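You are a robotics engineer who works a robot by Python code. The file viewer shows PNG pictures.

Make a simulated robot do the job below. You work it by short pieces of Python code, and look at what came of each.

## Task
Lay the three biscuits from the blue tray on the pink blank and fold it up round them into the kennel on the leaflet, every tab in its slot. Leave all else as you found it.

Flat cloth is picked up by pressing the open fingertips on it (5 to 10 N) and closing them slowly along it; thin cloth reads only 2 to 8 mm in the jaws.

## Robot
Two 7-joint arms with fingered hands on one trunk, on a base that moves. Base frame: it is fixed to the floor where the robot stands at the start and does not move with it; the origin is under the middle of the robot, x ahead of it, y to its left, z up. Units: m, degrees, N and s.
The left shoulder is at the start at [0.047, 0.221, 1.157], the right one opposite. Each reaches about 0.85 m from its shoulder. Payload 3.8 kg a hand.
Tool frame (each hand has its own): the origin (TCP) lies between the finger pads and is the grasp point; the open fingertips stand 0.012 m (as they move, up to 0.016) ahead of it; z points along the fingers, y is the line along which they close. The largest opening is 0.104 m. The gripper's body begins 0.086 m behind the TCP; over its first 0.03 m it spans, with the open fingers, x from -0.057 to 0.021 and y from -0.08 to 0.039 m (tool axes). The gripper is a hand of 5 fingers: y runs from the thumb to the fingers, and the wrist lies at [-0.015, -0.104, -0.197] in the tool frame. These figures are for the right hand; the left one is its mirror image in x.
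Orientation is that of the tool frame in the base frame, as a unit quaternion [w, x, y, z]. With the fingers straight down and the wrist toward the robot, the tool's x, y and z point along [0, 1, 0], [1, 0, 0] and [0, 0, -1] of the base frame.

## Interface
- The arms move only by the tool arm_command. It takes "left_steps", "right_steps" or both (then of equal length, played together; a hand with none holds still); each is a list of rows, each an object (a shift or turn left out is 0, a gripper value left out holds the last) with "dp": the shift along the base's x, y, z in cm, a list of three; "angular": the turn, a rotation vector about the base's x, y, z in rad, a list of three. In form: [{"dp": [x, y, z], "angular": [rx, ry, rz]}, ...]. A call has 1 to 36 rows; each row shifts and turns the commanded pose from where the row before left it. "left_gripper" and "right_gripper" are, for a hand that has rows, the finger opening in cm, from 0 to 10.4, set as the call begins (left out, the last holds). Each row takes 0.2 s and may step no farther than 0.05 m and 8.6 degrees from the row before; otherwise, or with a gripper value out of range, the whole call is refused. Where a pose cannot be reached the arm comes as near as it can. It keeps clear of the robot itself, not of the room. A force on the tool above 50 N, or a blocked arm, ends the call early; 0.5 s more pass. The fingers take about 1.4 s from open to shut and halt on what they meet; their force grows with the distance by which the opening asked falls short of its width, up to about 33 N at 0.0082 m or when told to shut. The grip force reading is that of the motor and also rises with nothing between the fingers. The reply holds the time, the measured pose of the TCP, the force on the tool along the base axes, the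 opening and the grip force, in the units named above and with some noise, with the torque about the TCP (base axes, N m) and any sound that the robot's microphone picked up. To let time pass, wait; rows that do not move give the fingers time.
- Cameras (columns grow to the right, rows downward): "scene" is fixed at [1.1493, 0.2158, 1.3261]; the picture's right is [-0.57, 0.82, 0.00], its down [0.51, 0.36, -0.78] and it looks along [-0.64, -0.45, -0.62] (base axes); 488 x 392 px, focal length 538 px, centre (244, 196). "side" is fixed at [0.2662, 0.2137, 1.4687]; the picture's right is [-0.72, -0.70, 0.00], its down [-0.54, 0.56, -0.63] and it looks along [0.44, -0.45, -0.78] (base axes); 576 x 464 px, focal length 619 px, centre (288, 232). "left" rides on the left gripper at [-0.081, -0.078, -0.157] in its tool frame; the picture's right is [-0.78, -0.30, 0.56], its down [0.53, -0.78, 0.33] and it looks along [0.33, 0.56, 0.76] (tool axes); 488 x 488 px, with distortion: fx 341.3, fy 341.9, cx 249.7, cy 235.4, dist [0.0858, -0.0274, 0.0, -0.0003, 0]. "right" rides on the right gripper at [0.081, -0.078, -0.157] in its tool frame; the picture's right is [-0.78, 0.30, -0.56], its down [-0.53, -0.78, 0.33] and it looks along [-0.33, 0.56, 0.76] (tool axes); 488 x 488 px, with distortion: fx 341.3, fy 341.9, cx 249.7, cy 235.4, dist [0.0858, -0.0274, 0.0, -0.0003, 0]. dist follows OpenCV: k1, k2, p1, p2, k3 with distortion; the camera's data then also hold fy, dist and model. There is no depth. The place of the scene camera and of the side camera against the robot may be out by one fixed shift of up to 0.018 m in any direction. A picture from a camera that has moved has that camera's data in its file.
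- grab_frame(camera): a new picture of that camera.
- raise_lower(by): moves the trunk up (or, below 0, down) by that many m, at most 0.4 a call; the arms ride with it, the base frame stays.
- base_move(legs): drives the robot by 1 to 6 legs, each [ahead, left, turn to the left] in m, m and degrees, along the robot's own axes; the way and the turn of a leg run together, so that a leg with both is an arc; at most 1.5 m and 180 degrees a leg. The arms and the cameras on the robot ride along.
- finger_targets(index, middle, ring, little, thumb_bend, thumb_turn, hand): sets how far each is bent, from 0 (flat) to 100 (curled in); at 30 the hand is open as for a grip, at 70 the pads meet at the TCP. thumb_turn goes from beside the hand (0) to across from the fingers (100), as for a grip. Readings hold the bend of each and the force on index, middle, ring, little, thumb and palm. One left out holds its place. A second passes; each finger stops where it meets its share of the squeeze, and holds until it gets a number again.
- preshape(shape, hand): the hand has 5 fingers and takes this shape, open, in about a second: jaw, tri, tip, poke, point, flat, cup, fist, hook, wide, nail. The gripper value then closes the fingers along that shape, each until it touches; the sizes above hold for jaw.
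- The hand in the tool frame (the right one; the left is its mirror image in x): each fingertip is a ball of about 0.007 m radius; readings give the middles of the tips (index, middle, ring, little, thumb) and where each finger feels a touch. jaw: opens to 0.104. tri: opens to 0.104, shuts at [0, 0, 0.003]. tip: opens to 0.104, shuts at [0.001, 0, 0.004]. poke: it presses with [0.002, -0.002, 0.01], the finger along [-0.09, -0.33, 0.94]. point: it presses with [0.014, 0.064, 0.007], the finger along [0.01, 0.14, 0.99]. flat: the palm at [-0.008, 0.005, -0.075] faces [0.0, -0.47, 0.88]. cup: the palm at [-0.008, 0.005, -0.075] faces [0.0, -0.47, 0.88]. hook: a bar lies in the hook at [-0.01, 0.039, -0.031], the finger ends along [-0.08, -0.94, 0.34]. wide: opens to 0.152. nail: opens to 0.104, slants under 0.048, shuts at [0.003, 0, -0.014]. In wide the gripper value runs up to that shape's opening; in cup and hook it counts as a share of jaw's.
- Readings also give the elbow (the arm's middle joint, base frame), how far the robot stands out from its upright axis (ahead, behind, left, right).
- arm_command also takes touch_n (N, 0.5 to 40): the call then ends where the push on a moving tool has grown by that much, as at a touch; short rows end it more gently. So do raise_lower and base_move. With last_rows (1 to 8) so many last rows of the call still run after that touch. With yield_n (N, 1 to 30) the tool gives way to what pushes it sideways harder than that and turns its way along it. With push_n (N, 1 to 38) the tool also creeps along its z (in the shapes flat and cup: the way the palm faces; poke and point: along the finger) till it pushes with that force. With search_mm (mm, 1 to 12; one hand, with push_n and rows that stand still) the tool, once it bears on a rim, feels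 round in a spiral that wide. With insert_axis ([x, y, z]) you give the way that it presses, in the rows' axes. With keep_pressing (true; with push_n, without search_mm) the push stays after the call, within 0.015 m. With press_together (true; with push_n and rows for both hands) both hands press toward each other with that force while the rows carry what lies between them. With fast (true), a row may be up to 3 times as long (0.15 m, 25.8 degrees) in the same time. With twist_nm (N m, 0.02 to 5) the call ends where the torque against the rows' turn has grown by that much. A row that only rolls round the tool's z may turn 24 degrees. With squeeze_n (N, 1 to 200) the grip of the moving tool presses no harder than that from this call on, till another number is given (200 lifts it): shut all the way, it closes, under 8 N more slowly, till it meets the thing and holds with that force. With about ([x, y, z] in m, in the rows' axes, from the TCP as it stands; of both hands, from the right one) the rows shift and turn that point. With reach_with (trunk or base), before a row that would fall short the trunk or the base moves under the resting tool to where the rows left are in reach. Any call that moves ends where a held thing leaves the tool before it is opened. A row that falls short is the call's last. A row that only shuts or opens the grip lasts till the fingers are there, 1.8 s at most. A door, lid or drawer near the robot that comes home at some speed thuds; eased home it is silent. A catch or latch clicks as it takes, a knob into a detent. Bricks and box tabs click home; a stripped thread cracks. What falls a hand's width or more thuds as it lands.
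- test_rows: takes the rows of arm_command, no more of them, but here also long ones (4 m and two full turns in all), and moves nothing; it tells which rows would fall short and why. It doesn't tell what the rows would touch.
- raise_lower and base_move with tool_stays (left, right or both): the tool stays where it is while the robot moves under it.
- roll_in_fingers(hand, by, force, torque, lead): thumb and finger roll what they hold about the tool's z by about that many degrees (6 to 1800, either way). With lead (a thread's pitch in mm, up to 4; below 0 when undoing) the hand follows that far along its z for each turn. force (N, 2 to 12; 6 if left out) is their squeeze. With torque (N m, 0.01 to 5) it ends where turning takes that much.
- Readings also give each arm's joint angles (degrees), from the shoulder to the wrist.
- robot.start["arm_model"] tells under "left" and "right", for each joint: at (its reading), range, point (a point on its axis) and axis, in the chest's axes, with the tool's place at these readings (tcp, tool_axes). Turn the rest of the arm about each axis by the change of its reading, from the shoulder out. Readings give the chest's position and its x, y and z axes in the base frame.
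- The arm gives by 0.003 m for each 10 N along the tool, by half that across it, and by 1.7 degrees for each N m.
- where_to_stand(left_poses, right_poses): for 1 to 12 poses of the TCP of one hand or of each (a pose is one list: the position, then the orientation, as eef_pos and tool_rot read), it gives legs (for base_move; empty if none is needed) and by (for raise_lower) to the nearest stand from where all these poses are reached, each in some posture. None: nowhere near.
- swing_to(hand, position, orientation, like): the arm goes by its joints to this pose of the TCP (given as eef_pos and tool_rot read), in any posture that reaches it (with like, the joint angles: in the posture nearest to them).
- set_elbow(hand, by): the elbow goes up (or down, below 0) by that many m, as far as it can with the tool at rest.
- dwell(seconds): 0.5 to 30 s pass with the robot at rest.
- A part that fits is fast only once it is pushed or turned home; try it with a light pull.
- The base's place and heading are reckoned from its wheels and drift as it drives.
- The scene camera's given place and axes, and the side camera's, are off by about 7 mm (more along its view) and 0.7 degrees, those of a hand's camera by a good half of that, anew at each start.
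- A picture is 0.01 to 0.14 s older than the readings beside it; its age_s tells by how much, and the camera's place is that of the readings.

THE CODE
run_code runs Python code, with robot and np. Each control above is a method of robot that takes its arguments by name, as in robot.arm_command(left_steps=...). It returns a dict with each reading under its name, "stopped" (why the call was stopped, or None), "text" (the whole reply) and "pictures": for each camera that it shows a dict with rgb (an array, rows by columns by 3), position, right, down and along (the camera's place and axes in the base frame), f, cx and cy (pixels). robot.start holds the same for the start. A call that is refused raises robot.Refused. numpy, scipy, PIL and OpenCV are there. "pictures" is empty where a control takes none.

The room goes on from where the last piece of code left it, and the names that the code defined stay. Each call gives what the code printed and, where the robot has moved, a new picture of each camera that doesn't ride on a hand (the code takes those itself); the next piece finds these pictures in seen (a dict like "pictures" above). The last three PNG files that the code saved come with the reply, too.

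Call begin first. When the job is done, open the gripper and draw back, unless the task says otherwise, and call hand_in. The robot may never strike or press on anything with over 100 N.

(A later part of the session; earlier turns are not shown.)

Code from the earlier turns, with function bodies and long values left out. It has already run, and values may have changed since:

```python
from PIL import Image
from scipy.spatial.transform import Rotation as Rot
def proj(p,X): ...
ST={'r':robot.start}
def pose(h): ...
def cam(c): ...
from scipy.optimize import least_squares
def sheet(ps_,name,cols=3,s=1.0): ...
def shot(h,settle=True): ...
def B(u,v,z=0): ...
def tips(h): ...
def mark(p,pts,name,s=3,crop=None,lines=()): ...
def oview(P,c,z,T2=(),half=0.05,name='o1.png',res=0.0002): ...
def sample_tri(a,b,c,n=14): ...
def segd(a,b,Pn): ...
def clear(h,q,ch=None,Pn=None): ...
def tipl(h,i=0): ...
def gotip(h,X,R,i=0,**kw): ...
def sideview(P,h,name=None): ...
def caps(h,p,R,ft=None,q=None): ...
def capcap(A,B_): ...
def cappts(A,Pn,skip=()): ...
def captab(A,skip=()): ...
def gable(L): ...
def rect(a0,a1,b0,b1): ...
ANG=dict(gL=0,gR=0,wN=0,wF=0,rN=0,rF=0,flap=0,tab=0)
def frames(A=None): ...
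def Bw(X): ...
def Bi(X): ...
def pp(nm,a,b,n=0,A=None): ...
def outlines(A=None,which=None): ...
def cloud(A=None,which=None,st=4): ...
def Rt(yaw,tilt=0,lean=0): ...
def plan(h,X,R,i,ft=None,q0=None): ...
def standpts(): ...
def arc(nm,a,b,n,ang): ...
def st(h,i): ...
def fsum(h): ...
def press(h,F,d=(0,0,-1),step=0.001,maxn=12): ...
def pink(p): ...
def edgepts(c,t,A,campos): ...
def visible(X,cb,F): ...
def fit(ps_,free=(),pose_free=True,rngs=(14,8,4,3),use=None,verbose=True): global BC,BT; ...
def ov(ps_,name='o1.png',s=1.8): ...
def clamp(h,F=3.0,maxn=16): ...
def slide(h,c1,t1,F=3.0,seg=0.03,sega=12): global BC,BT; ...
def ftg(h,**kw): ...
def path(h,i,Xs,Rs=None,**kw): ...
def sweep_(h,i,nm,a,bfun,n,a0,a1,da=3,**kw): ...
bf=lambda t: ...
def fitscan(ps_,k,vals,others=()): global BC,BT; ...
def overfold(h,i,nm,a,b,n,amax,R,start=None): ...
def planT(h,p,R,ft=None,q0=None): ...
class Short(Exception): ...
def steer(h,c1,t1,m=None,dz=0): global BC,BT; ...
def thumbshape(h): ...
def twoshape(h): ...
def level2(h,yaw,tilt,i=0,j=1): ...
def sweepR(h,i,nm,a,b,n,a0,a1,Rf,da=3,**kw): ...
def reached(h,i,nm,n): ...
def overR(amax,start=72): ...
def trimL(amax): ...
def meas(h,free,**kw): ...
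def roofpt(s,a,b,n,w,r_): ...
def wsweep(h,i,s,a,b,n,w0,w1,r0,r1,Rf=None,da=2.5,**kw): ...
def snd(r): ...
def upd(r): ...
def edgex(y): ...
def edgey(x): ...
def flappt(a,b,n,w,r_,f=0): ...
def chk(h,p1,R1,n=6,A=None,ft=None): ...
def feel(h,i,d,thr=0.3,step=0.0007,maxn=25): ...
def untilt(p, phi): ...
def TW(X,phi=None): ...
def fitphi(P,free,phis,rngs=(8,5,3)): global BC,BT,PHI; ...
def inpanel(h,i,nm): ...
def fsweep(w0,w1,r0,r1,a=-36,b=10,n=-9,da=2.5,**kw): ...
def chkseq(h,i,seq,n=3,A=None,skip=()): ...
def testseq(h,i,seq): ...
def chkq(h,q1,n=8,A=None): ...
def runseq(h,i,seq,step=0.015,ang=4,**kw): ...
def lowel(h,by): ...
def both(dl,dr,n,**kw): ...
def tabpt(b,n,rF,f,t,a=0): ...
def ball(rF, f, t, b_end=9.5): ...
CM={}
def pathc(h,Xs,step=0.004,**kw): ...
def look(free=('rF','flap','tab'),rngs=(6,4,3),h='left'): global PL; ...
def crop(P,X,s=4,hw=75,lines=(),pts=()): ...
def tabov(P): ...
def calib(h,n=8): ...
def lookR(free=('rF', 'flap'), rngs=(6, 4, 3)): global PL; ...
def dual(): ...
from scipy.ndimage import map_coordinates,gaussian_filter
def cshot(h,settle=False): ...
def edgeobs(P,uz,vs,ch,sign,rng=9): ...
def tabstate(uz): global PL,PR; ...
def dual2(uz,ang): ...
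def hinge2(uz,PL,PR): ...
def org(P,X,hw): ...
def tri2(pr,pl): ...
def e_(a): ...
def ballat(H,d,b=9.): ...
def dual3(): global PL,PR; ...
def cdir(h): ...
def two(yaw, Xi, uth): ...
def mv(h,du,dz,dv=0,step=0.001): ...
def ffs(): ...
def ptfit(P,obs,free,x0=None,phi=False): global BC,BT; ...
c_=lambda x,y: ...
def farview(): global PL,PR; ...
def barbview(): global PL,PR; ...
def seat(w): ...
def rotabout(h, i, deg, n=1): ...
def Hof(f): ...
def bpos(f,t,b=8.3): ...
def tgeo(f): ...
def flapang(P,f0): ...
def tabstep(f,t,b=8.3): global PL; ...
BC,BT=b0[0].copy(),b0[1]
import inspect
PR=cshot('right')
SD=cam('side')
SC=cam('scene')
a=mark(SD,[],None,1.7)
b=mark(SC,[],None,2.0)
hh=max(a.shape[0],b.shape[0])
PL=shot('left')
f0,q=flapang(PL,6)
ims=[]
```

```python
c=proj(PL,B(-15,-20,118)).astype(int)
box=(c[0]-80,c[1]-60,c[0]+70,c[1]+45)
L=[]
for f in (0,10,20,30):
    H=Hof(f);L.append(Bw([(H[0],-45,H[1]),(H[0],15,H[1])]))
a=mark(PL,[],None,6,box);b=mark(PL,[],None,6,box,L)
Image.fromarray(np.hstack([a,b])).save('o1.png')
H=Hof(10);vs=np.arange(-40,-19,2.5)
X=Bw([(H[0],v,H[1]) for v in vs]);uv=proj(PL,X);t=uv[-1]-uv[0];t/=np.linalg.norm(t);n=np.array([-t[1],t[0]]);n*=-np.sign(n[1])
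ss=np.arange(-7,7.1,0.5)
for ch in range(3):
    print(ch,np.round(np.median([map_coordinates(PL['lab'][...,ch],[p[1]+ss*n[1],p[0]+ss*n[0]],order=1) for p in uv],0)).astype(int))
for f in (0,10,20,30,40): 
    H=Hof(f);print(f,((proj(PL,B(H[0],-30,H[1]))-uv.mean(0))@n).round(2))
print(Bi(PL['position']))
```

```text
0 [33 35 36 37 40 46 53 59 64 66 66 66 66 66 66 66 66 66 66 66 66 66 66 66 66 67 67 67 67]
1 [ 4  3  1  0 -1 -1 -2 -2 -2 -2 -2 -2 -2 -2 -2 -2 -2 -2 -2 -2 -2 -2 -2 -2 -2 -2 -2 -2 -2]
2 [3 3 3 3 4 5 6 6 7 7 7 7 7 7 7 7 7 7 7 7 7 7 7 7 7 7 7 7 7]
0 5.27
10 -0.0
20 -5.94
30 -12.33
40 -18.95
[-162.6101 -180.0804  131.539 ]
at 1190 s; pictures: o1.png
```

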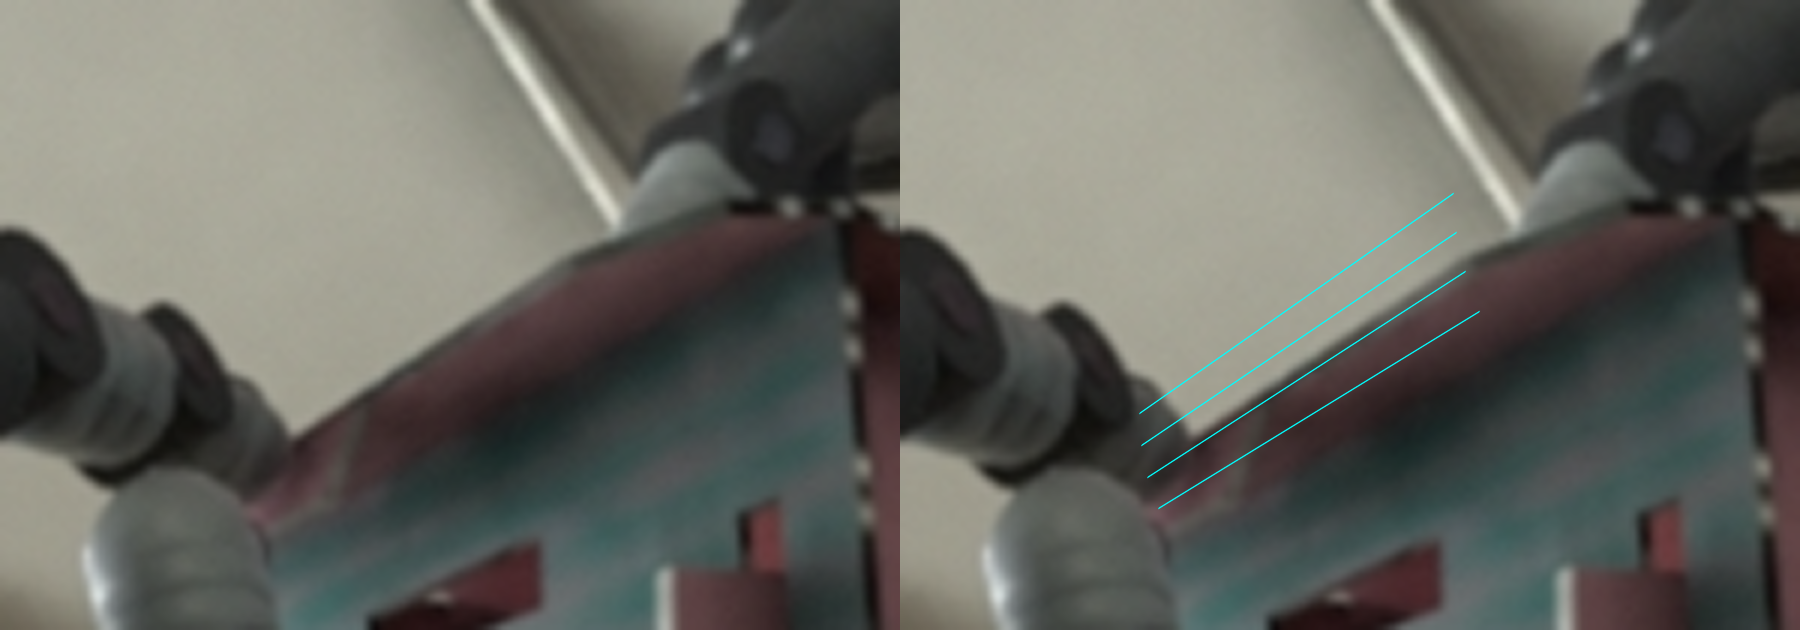

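```python
def flapang(P,f0):
    for it in range(2):
        e=edgeobs(P,Hof(f0),np.arange(-40,-19,2.5),0,1,rng=10)
        g=lambda x:[max((proj(P,Bw(pp('flap',e[3],22.5,s,{'flap':x[0]})))-e[0])@e[1] for s in(-0.7,0.7))]
        f0=float(least_squares(g,[f0]).x[0])
    return f0,e[2]
print(flapang(PL,15))
ims=[]
for f,t in [(17,76),(19,82),(19,89),(18,96),(16,104),(14,112)]:
    X=Bi(bpos(f,t,6.8))[[0,2]];print('  |X-Hrest|',np.linalg.norm(X-Hof(11)).round(1),end=' ')
    ims.append(tabstep(f,t,6.8))
    if ffs()[2]>4 or ffs()[2]<0.25: break
sheet(ims,'o1.png',3,1.0)
```

```text
(19.032686831069675, 14.892682075500488)
  |X-Hrest| 11.5 (17, 76) flap 26.7 q 14.9 tab 50 b 5.5 dir 212 touch (217, np.float64(5.0)) (1.4, 0.0, 0.8)
  |X-Hrest| 12.3 (19, 82) flap 27.0 q 15.6 tab 65 b 4.9 dir 228 touch (237, np.float64(6.3)) (1.7, 0.0, 0.8)
  |X-Hrest| 12.5 (19, 89) flap 24.6 q 16.4 tab 82 b 4.8 dir 241 touch (232, np.float64(6.1)) (1.8, 0.0, 1.3)
  |X-Hrest| 12.4 (18, 96) flap 28.1 q 16.9 tab 87 b 2.7 dir 251 touch (246, np.float64(5.5)) (2.4, 0.0, 2.0)
  |X-Hrest| 11.8 (16, 104) flap 26.5 q 15.4 tab 115 b 0.0 dir 277 touch (257, np.float64(6.6)) (2.4, 0.1, 2.7)
  |X-Hrest| 11.2 (14, 112) flap 36.6 q 16.1 tab 72 b 0.0 dir 244 touch (241, np.float64(5.8)) (3.2, 0.0, 2.7)
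at 1198 s; pictures: scene, side, o1.png
```

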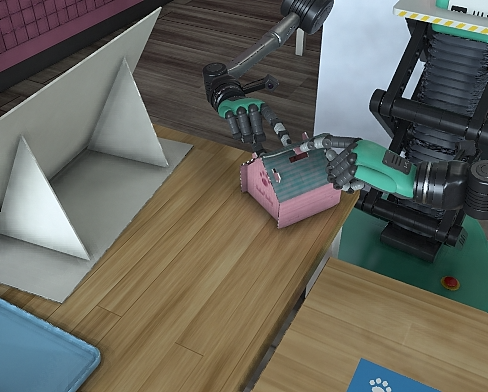

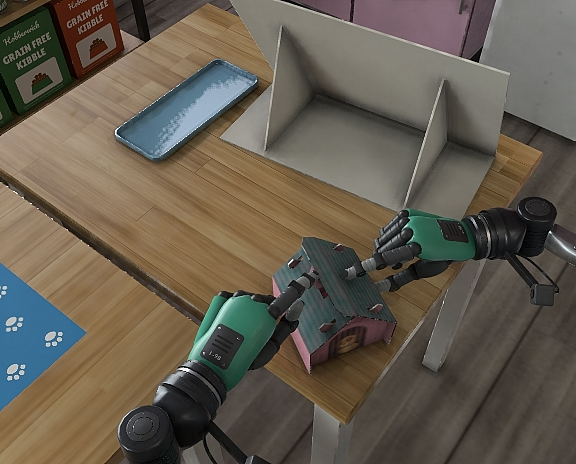

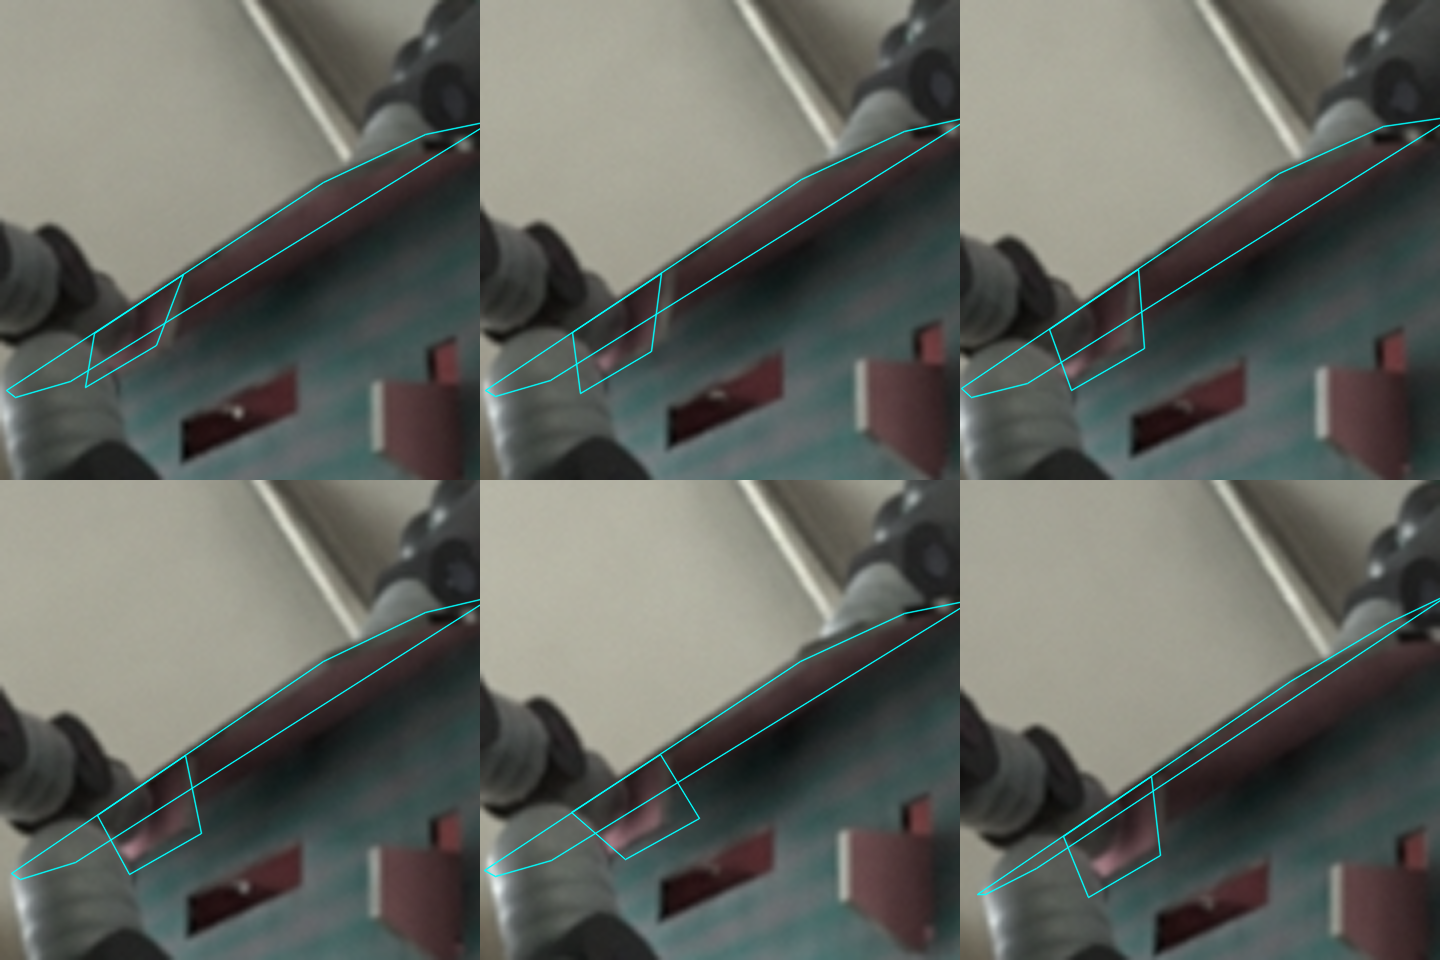

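```python
mv('left',-4,2.5,step=0.001);print(ffs())
mv('left',-7,1,step=0.0015);print(ffs())
mv('left',-14,-6,step=0.003);print(ffs(),Bi(CM['left']))
PL=cshot('left',True)
fit([PL],['wN'],rngs=(6,3,3));ANG['wN']=90
f0,q=flapang(PL,18);ANG['flap']=f0;print('flap',f0,q,Bi(CM['left']),Bi(CM['right']))
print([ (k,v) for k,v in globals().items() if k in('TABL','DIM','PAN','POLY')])
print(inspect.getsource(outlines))
c=proj(PL,B(-20,-10,118)).astype(int)
box=(c[0]-50,c[1]-45,c[0]+60,c[1]+45)
L=[[Bw(tabpt(b,0,ANG['rF'],f0,t,a)) for a,b in[(-14.5,0),(-14.5,11),(14.5,11),(14.5,0)]] for t in(50,70,90)]
a=mark(PL,[],None,8,box);b=mark(PL,[],None,8,box,L)
Image.fromarray(np.hstack([a,b])).save('o1.png');ov([PL],'o2.png',2)
```

```text
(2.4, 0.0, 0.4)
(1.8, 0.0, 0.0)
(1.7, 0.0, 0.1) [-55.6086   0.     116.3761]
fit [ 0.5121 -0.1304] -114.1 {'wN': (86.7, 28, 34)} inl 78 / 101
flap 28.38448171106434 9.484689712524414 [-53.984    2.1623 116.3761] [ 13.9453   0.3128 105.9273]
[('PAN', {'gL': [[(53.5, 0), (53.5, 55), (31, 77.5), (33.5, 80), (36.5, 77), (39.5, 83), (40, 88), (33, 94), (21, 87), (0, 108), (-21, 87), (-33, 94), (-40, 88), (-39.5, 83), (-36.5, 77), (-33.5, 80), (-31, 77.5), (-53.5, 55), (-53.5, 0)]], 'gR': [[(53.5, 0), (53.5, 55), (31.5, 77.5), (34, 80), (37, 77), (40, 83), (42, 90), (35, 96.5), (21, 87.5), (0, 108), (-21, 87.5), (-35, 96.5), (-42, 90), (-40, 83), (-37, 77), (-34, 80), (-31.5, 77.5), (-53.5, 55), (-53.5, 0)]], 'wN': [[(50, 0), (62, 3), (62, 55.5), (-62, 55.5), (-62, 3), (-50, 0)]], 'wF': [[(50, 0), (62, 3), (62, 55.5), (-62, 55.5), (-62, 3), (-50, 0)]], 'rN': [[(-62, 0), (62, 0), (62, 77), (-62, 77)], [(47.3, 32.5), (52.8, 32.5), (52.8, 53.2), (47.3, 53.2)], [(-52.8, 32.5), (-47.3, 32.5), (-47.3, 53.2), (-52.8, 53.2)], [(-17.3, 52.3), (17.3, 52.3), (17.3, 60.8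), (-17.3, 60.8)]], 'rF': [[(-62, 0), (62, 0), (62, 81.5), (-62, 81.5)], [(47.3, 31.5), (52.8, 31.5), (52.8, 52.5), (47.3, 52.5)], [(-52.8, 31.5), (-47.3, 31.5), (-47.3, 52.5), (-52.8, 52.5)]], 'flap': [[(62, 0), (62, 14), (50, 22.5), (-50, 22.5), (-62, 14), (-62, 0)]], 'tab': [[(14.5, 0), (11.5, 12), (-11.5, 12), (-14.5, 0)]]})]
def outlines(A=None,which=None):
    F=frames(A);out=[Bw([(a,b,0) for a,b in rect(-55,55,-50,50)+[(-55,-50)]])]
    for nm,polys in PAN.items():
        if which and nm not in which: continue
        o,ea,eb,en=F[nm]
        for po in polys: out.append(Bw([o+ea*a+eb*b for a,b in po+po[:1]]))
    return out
at 1202 s; pictures: scene, side, o1.png, o2.png
```

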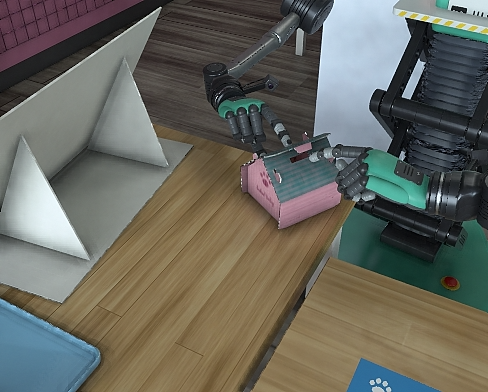

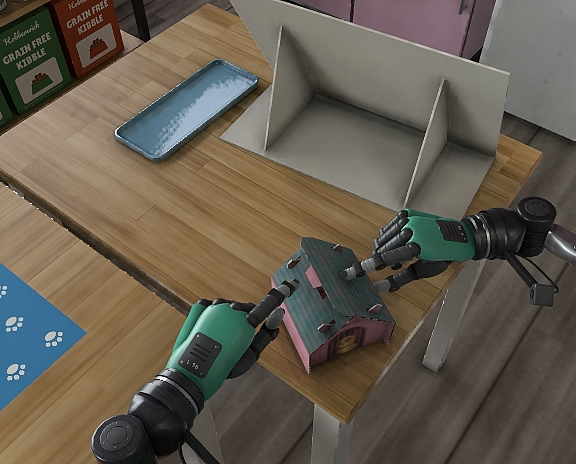

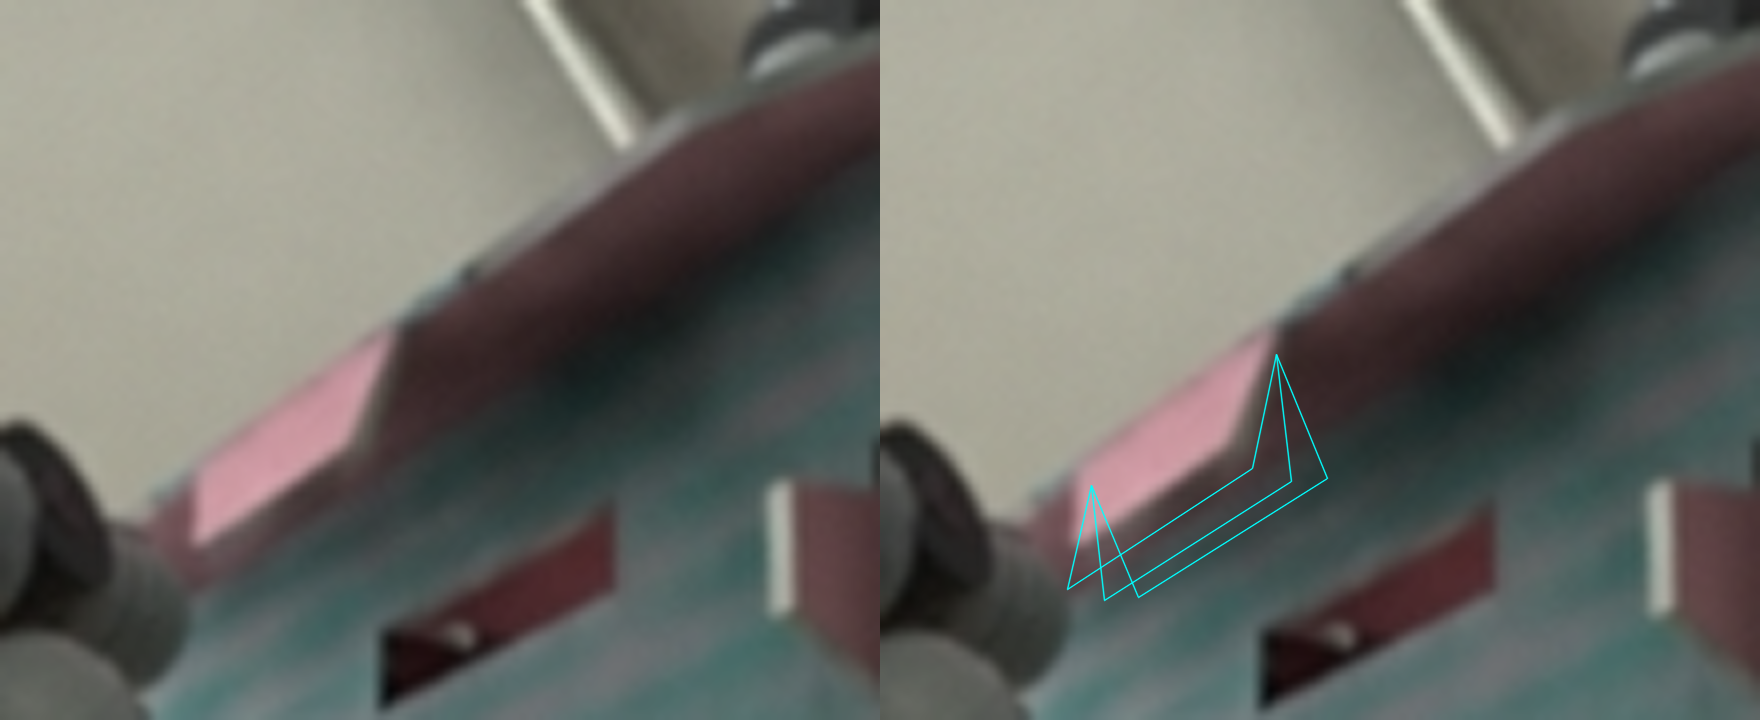

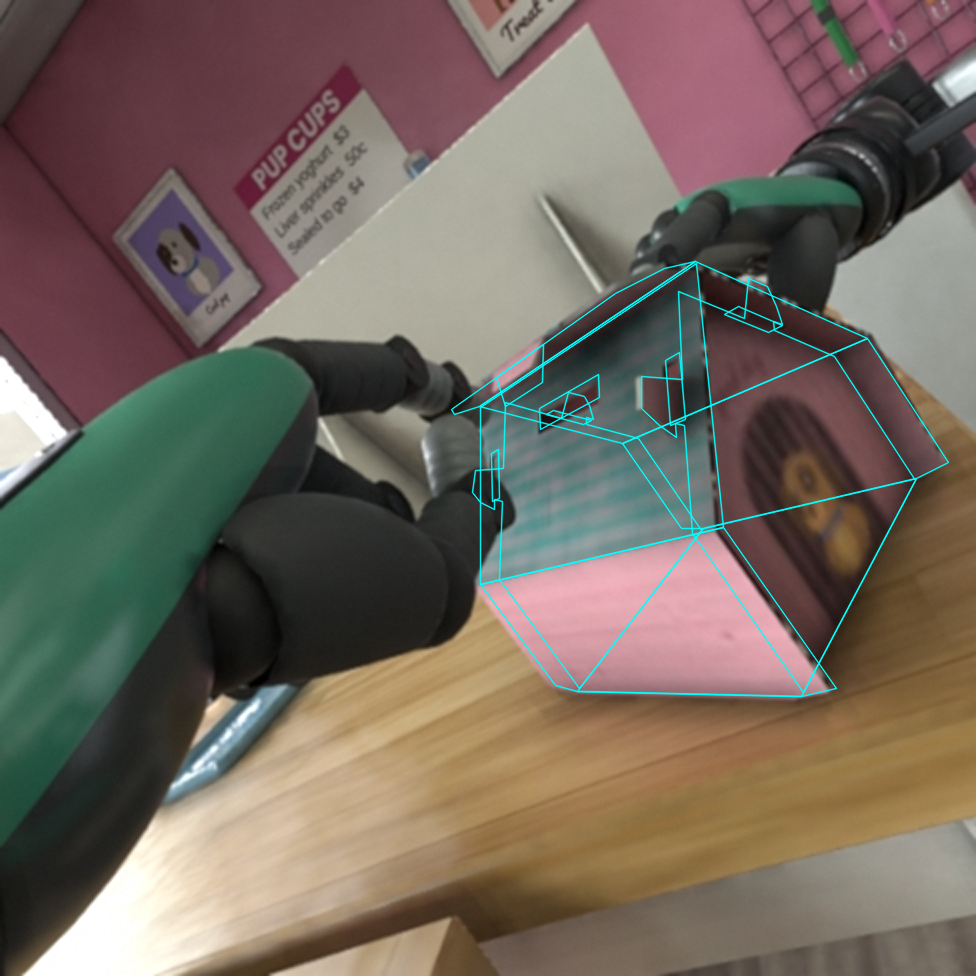

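```python
FX={}
def fixcal(h,n=10,d=np.array([0,0,0.002])):
    P=[];Q=[];T=[];c0=CM[h].copy();ps=[]
    for k in range(n):
        pathc(h,[c0+d*(k%2==0)],step=0.002);p,R=pose(h);P.append(p-(CM[h]-c0));Q.append(R);T.append([tipl(h,i) for i in range(5)])
    R=Rot.from_matrix(np.array(Q)).mean().as_matrix();T=np.array(T);tl=T.mean(0)
    print('sd p',(np.std(P,0)*1000).round(2),'sd rot',np.degrees((Rot.from_matrix(np.array(Q))*Rot.from_matrix(R).inv()).as_rotvec().std(0)).round(2),'sd tipl',(T[:,0].std(0)*1000).round(2))
    new=np.mean(P,0)+R@tl[0];print('CM change',((new-c0)*1000).round(1));CM[h]=new+(CM[h]-c0);FX[h]=[R,tl]
def fshot(h,settle=True):
    P=shot(h,settle);p,R=P['tcp'],P['R'];Rf,tl=FX[h];pf=CM[h]-Rf@tl[0]
    P['position']=pf+Rf@R.T@(np.array(P['position'])-p)
    for k in('right','down','along'): P[k]=Rf@R.T@np.array(P[k])
    P['tcp'],P['R']=pf,Rf;pink(P);return P
fixcal('left')
PLs=[]
for du,dz in[(0,0),(-10,10),(-5,-20),(15,10)]:
    mv('left',du,dz,step=0.005);PL=fshot('left');PLs.append(PL)
    fit([PL],['wN','wF'],rngs=(6,3,3));print(flapang(PL,20))
fit(PLs,['wN','wF'],rngs=(4,3,3));ANG['flap']=flapang(PL,20)[0];print(ANG,Bi(CM['left']))
ov([PLs[1],PL],'o2.png',2)
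```

```text
sd p [0.78 0.62 0.42] sd rot [0.09 0.02 0.06] sd tipl [0. 0. 0.]
CM change [ 1.1  0.1 -0.7]
fit [ 0.5151 -0.1305] -113.81 {'wN': (86.9, 26, 29), 'wF': (88.5, 9, 17)} inl 87 / 115
(33.692904483161946, 10.642157554626465)
fit [ 0.5156 -0.1284] -114.17 {'wN': (87.5, 36, 36), 'wF': (89.1, 6, 14)} inl 93 / 133
(33.73141889745354, 8.881966590881348)
fit [ 0.5156 -0.1279] -114.25 {'wN': (87.6, 36, 36), 'wF': (89.4, 6, 13)} inl 110 / 146
(33.22575113153803, 10.757448196411133)
fit [ 0.5133 -0.1296] -114.16 {'wN': (87.7, 36, 36), 'wF': (89.1, 9, 16)} inl 102 / 130
(34.07113754584725, 9.263442039489746)
fit [ 0.5154 -0.13  ] -114.26 {'wN': (86.2, 63, 127), 'wF': (89.1, 22, 52)} inl 269 / 491
{'gL': 90.3, 'gR': 89.89193770822537, 'wN': 86.20321900226435, 'wF': 89.05615810869257, 'rN': 42.5, 'rF': 45.2, 'flap': 33.744421654958614, 'tab': np.float64(71.74408063171843)} [-52.8949   0.15   115.6954]
at 1215 s; pictures: scene, side, o2.png
```

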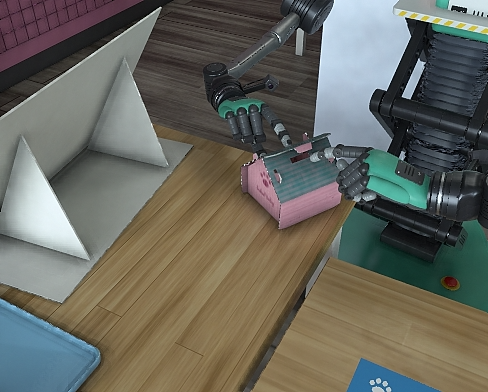

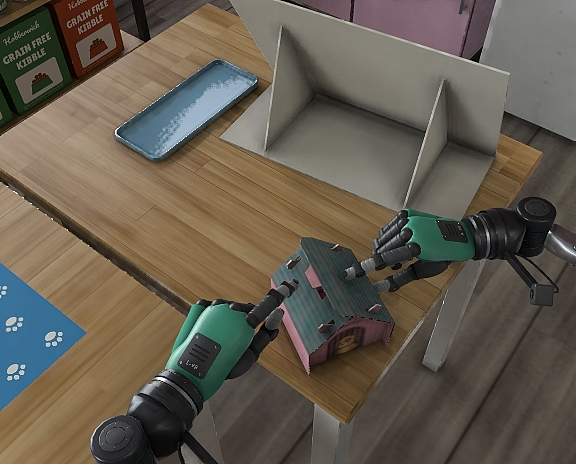

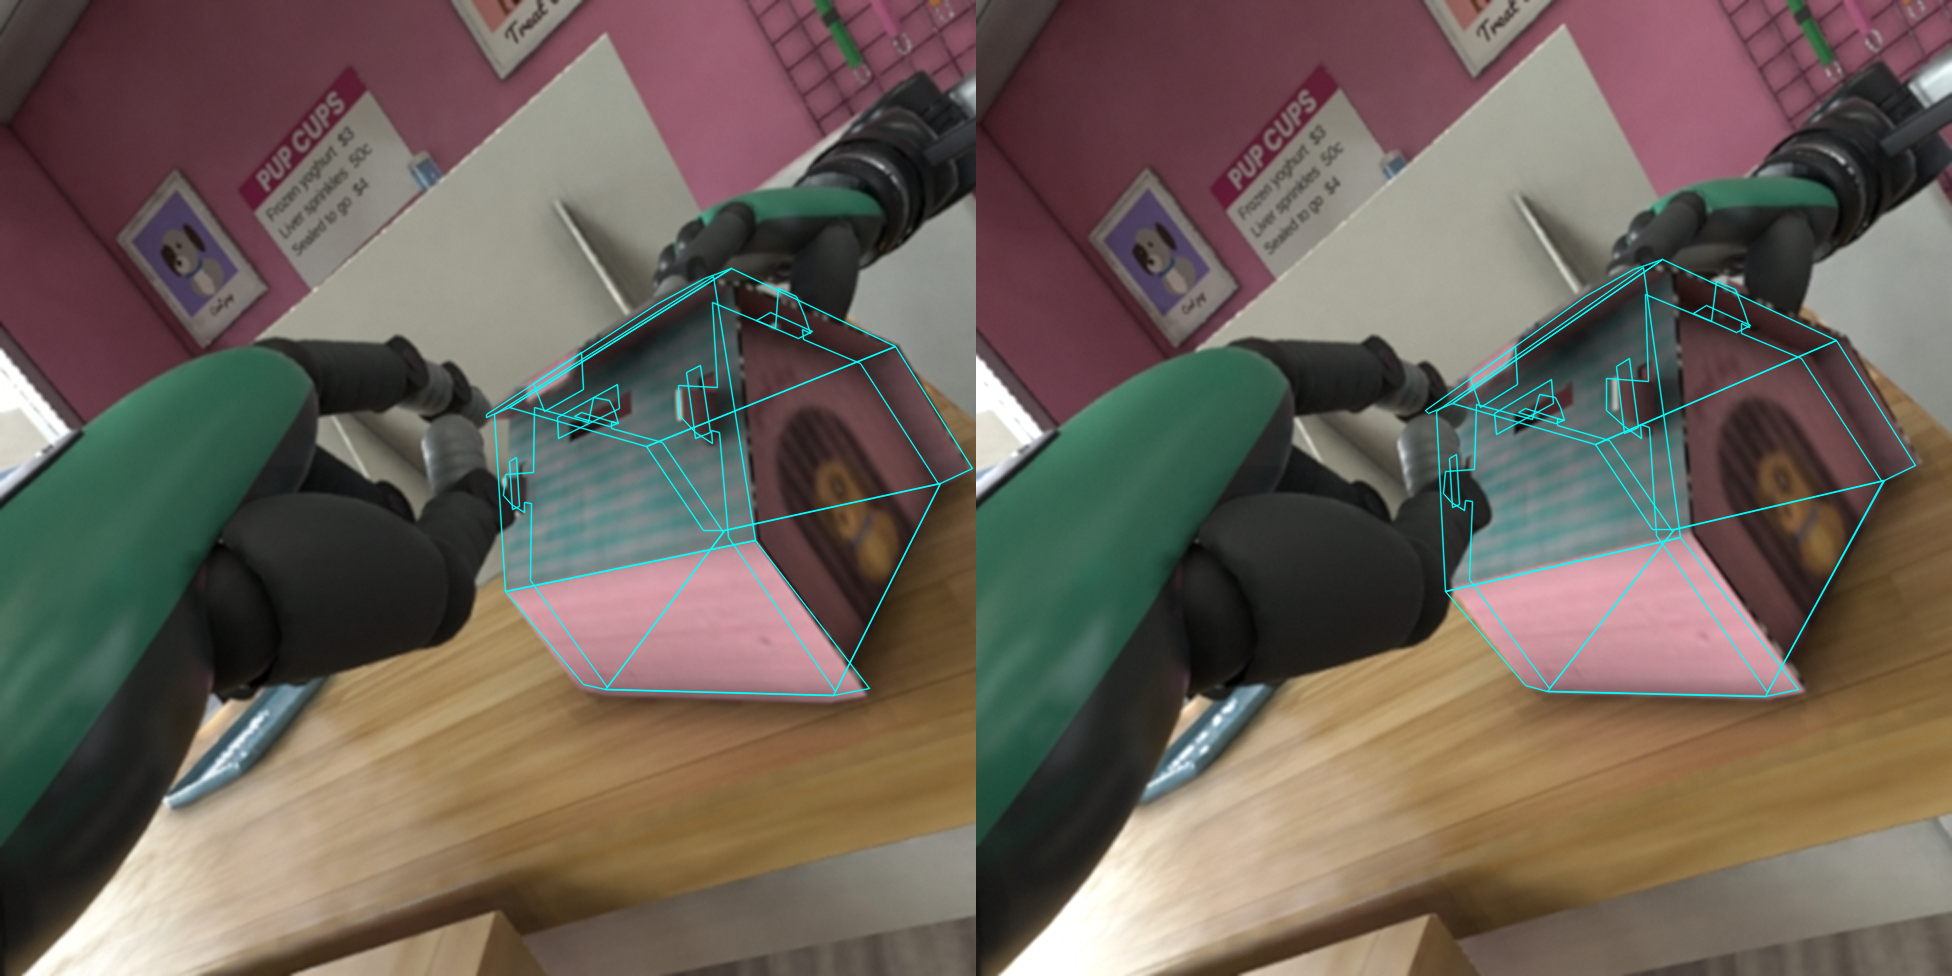

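```python
im=barbview();Image.fromarray(im).save('o1.png')
b0=(BC.copy(),BT);A0=dict(ANG)
ANG.update(wN=88,wF=89)
fit([PR],['wF'],rngs=(8,4,3));print(Bi(tips('right')[0]),Bi(tips('right')[4]))
a=mark(PR,[],None,2,lines=outlines())
BC,BT=b0[0].copy(),b0[1]
Image.fromarray(np.hstack([a,mark(PL,[],None,4,(244,110,488,354))])).save('o2.png')
```

```text
view [ 15.6  -2.4 105.9] (1.3, 0.0, 0.0)
fit [ 0.527  -0.1099] -112.99 {'wF': (85.3, 14, 14)} inl 73 / 84
[ 40.4967  -5.1644 101.5096] [90.0694 -3.2888 37.4478]
at 1215 s; pictures: scene, side, o1.png, o2.png
```

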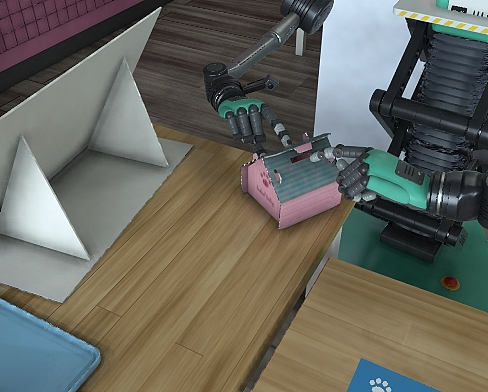

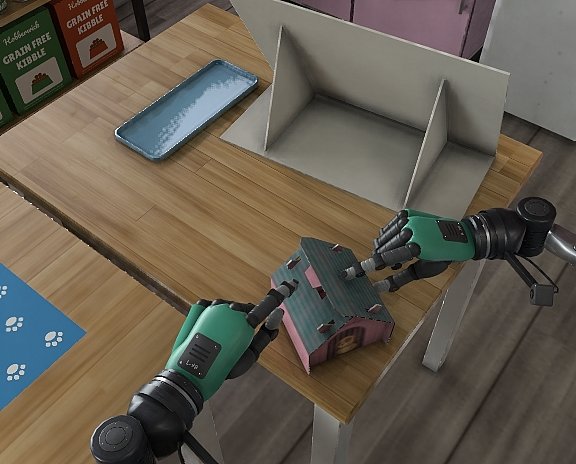

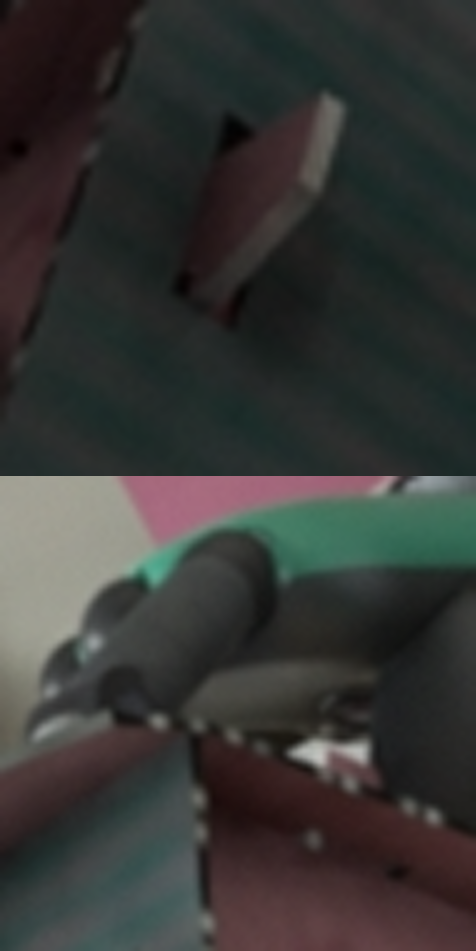

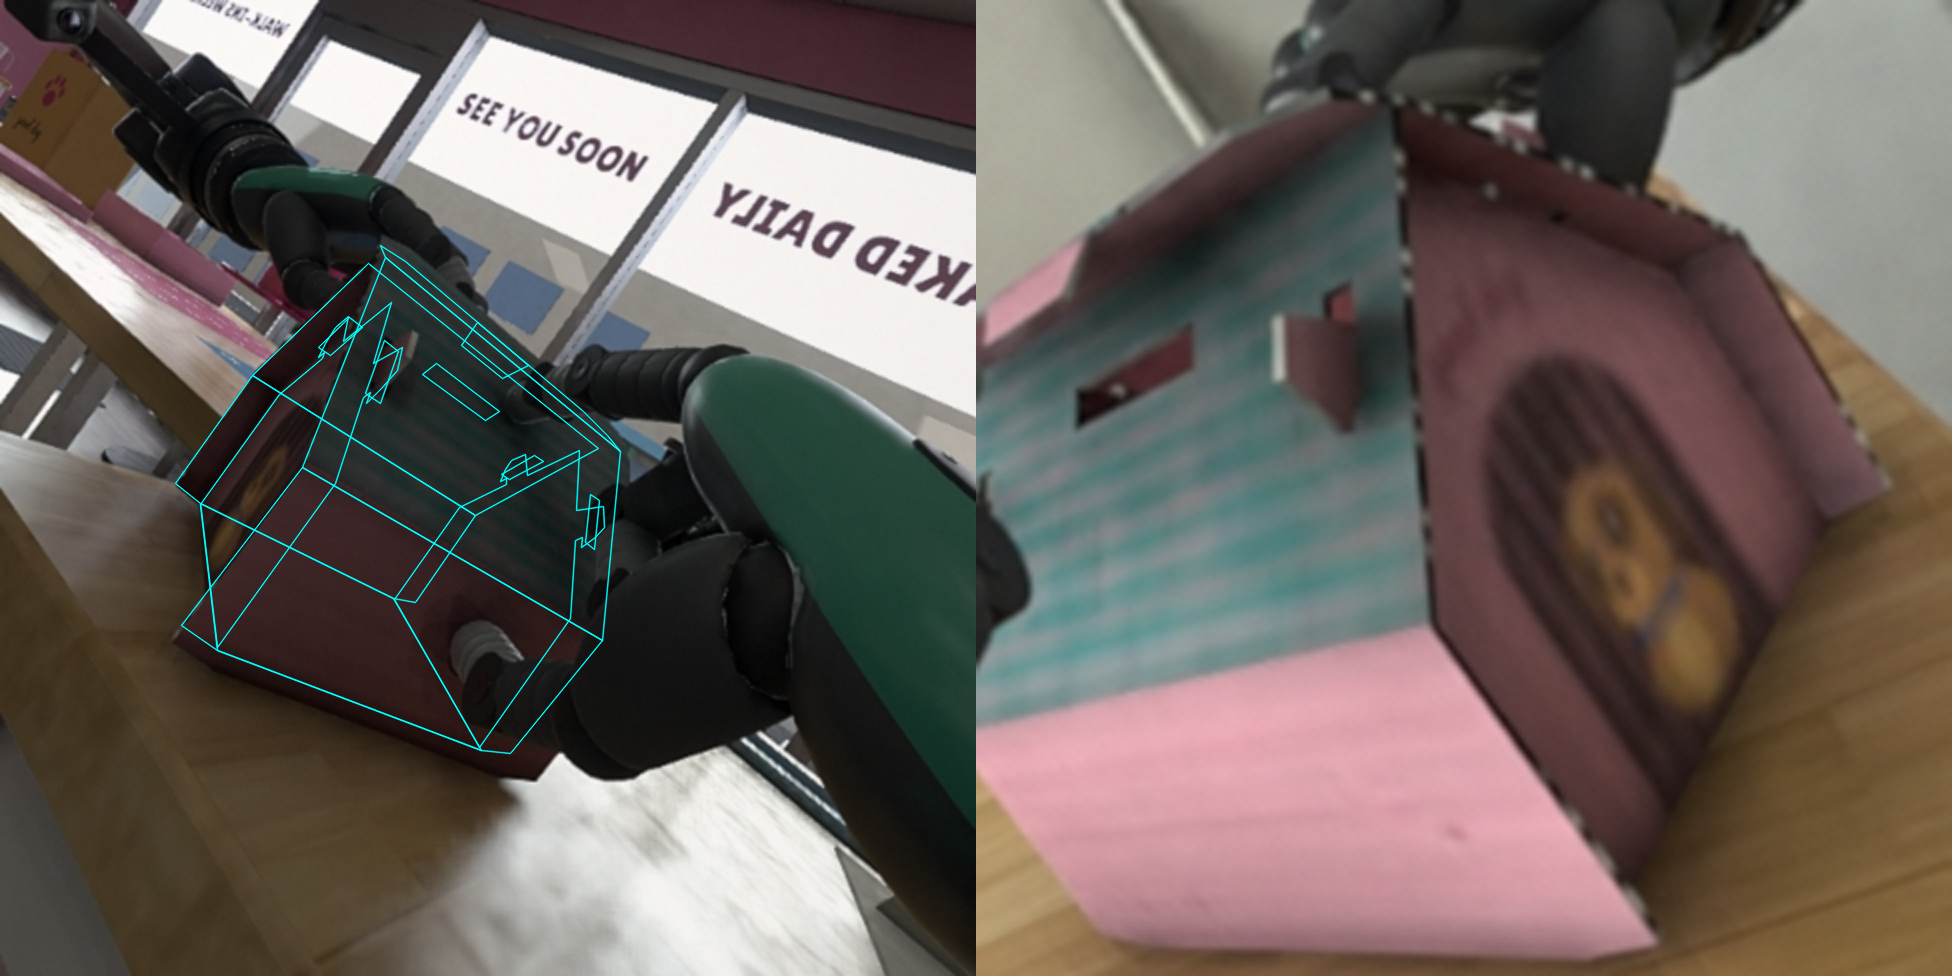

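```python
ANG.update(wN=87.5,rN=45,wF=85.5,rF=50)
def rn(b,n): return roofpt('N',0,b,-n,ANG['wN'],ANG['rN'])
print(Bi(rn(33,20)),Bi(rn(33,7.7)))
pathc('left',[rn(33,20),rn(33,12)],step=0.004)
for k in range(10):
    mv('left',0.5,-0.5);print(Bi(CM['left']).round(1),ffs(),cdir('left'))
    if ffs()[2]>0.6 or ffs()[1]>0.5: break
im=barbview();Image.fromarray(im).save('o1.png');ov([PL],'o2.png',2)
```

```text
[-49.8719  -0.      93.2891] [-40.8034  -0.      84.9794]
[-43.5   0.   87.4] (1.1, 0.0, 0.0) None
[-43.    0.   86.9] (1.2, 0.0, 0.0) None
[-42.5   0.   86.4] (1.2, 0.0, 0.0) None
[-42.    0.   85.9] (1.2, 0.0, 0.1) None
[-41.5   0.   85.4] (1.2, 0.1, 0.0) None
[-41.    0.   84.9] (1.2, 0.1, 0.1) None
[-40.5   0.   84.4] (1.2, 0.0, 0.2) None
[-40.    0.   83.9] (1.2, 0.0, 0.1) None
[-39.5   0.   83.4] (1.3, 0.0, 0.4) (237, np.float64(6.1))
[-39.    0.   82.9] (1.5, 0.0, 1.6) (252, np.float64(6.7))
view [ 15.6  -2.4 105.9] (1.5, 0.0, 1.6)
at 1223 s; pictures: scene, side, o1.png, o2.png
```

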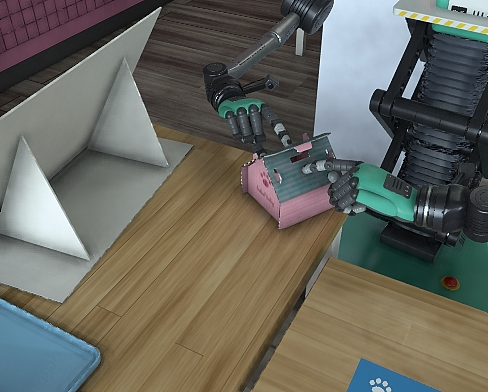

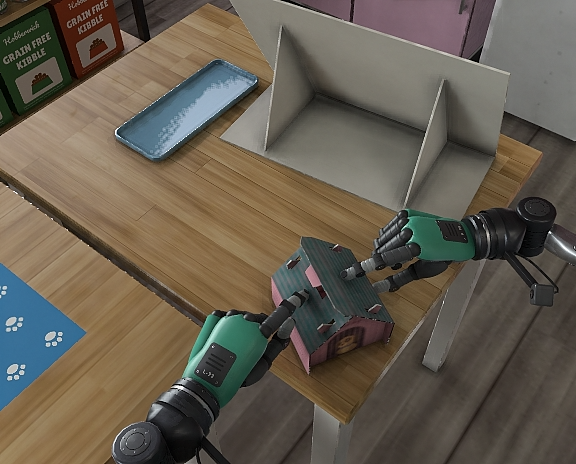

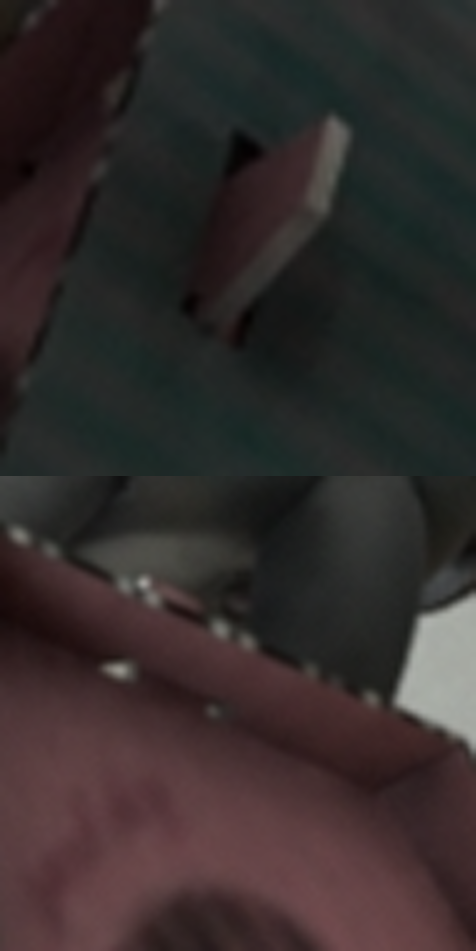

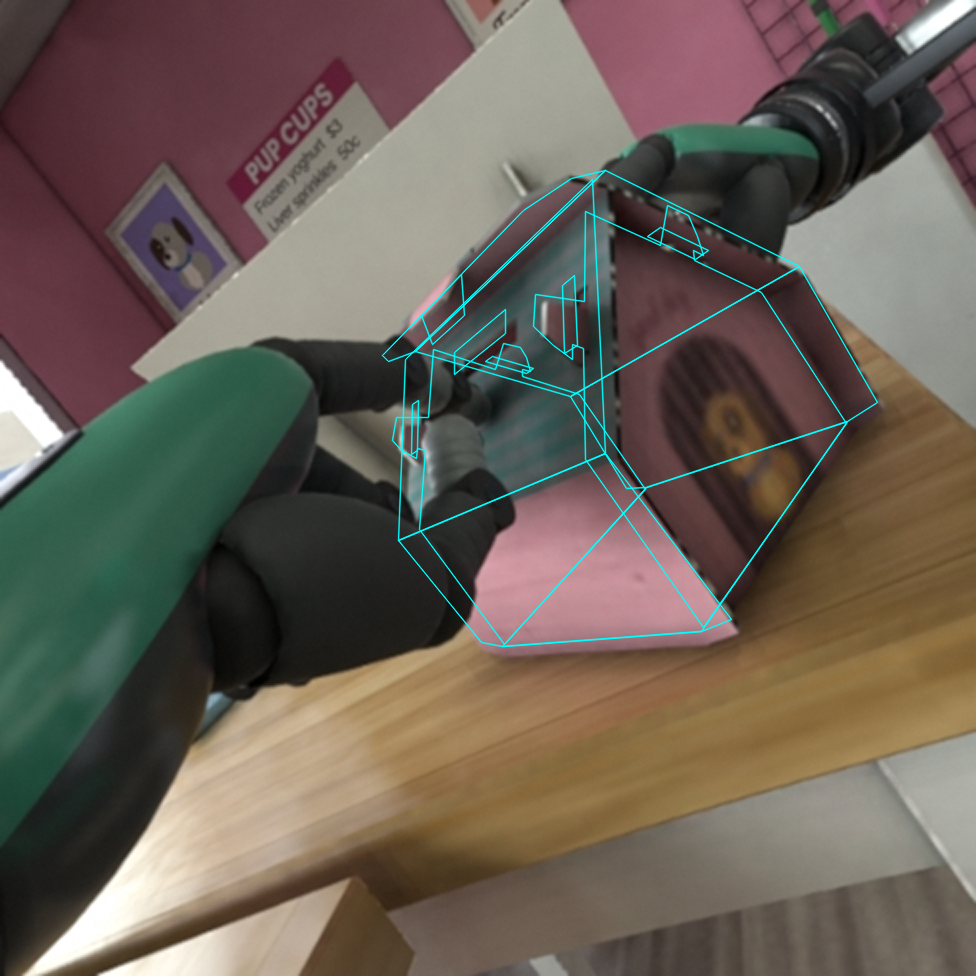

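```python
print('drift L',((CM['left']-tips('left')[0])*1000).round(1),'R',((CM['right']-tips('right')[0])*1000).round(1))
ims=[barbview()[:476]]
for du,dz in [(-0.7,-0.7),(-0.7,-0.7),(-1,0),(-1,0.5),(-1,0.5),(-1,0.7),(-1,0.7)]:
    mv('right',du,dz);ims.append(barbview()[:476]);print(ST['r']['right_bend'][0],ST['r']['right_mean force'])
    if max(ffs())>9: break
sheet(ims,'o1.png',4,1.0)
```

```text
drift L [-0.5 -0.5 -2.9] R [1.7 0.8 3.3]
view [ 15.6  -2.4 105.9] (1.6, 0.1, 1.4)
view [ 14.9  -2.4 105.2] (2.4, 0.0, 1.4)
26.0 [-0.6, -1.22, 1.77]
view [ 14.2  -2.4 104.5] (2.0, 0.1, 1.5)
24.0 [-0.16, -1.28, 1.51]
view [ 13.2  -2.4 104.5] (2.5, 0.0, 1.7)
24.0 [-0.83, -1.75, 1.25]
view [ 12.2  -2.4 105. ] (3.1, 0.0, 2.3)
24.0 [-0.86, -2.17, 1.54]
view [ 11.2  -2.4 105.5] (3.2, 0.0, 2.7)
25.0 [-0.93, -2.32, 2.05]
view [ 10.2  -2.4 106.2] (5.1, 0.1, 3.4)
25.0 [-1.96, -3.93, 1.87]
view [  9.2  -2.4 106.9] (4.4, 0.0, 3.3)
26.0 [-1.87, -3.47, 2.04]
at 1231 s; pictures: scene, side, o1.png
```

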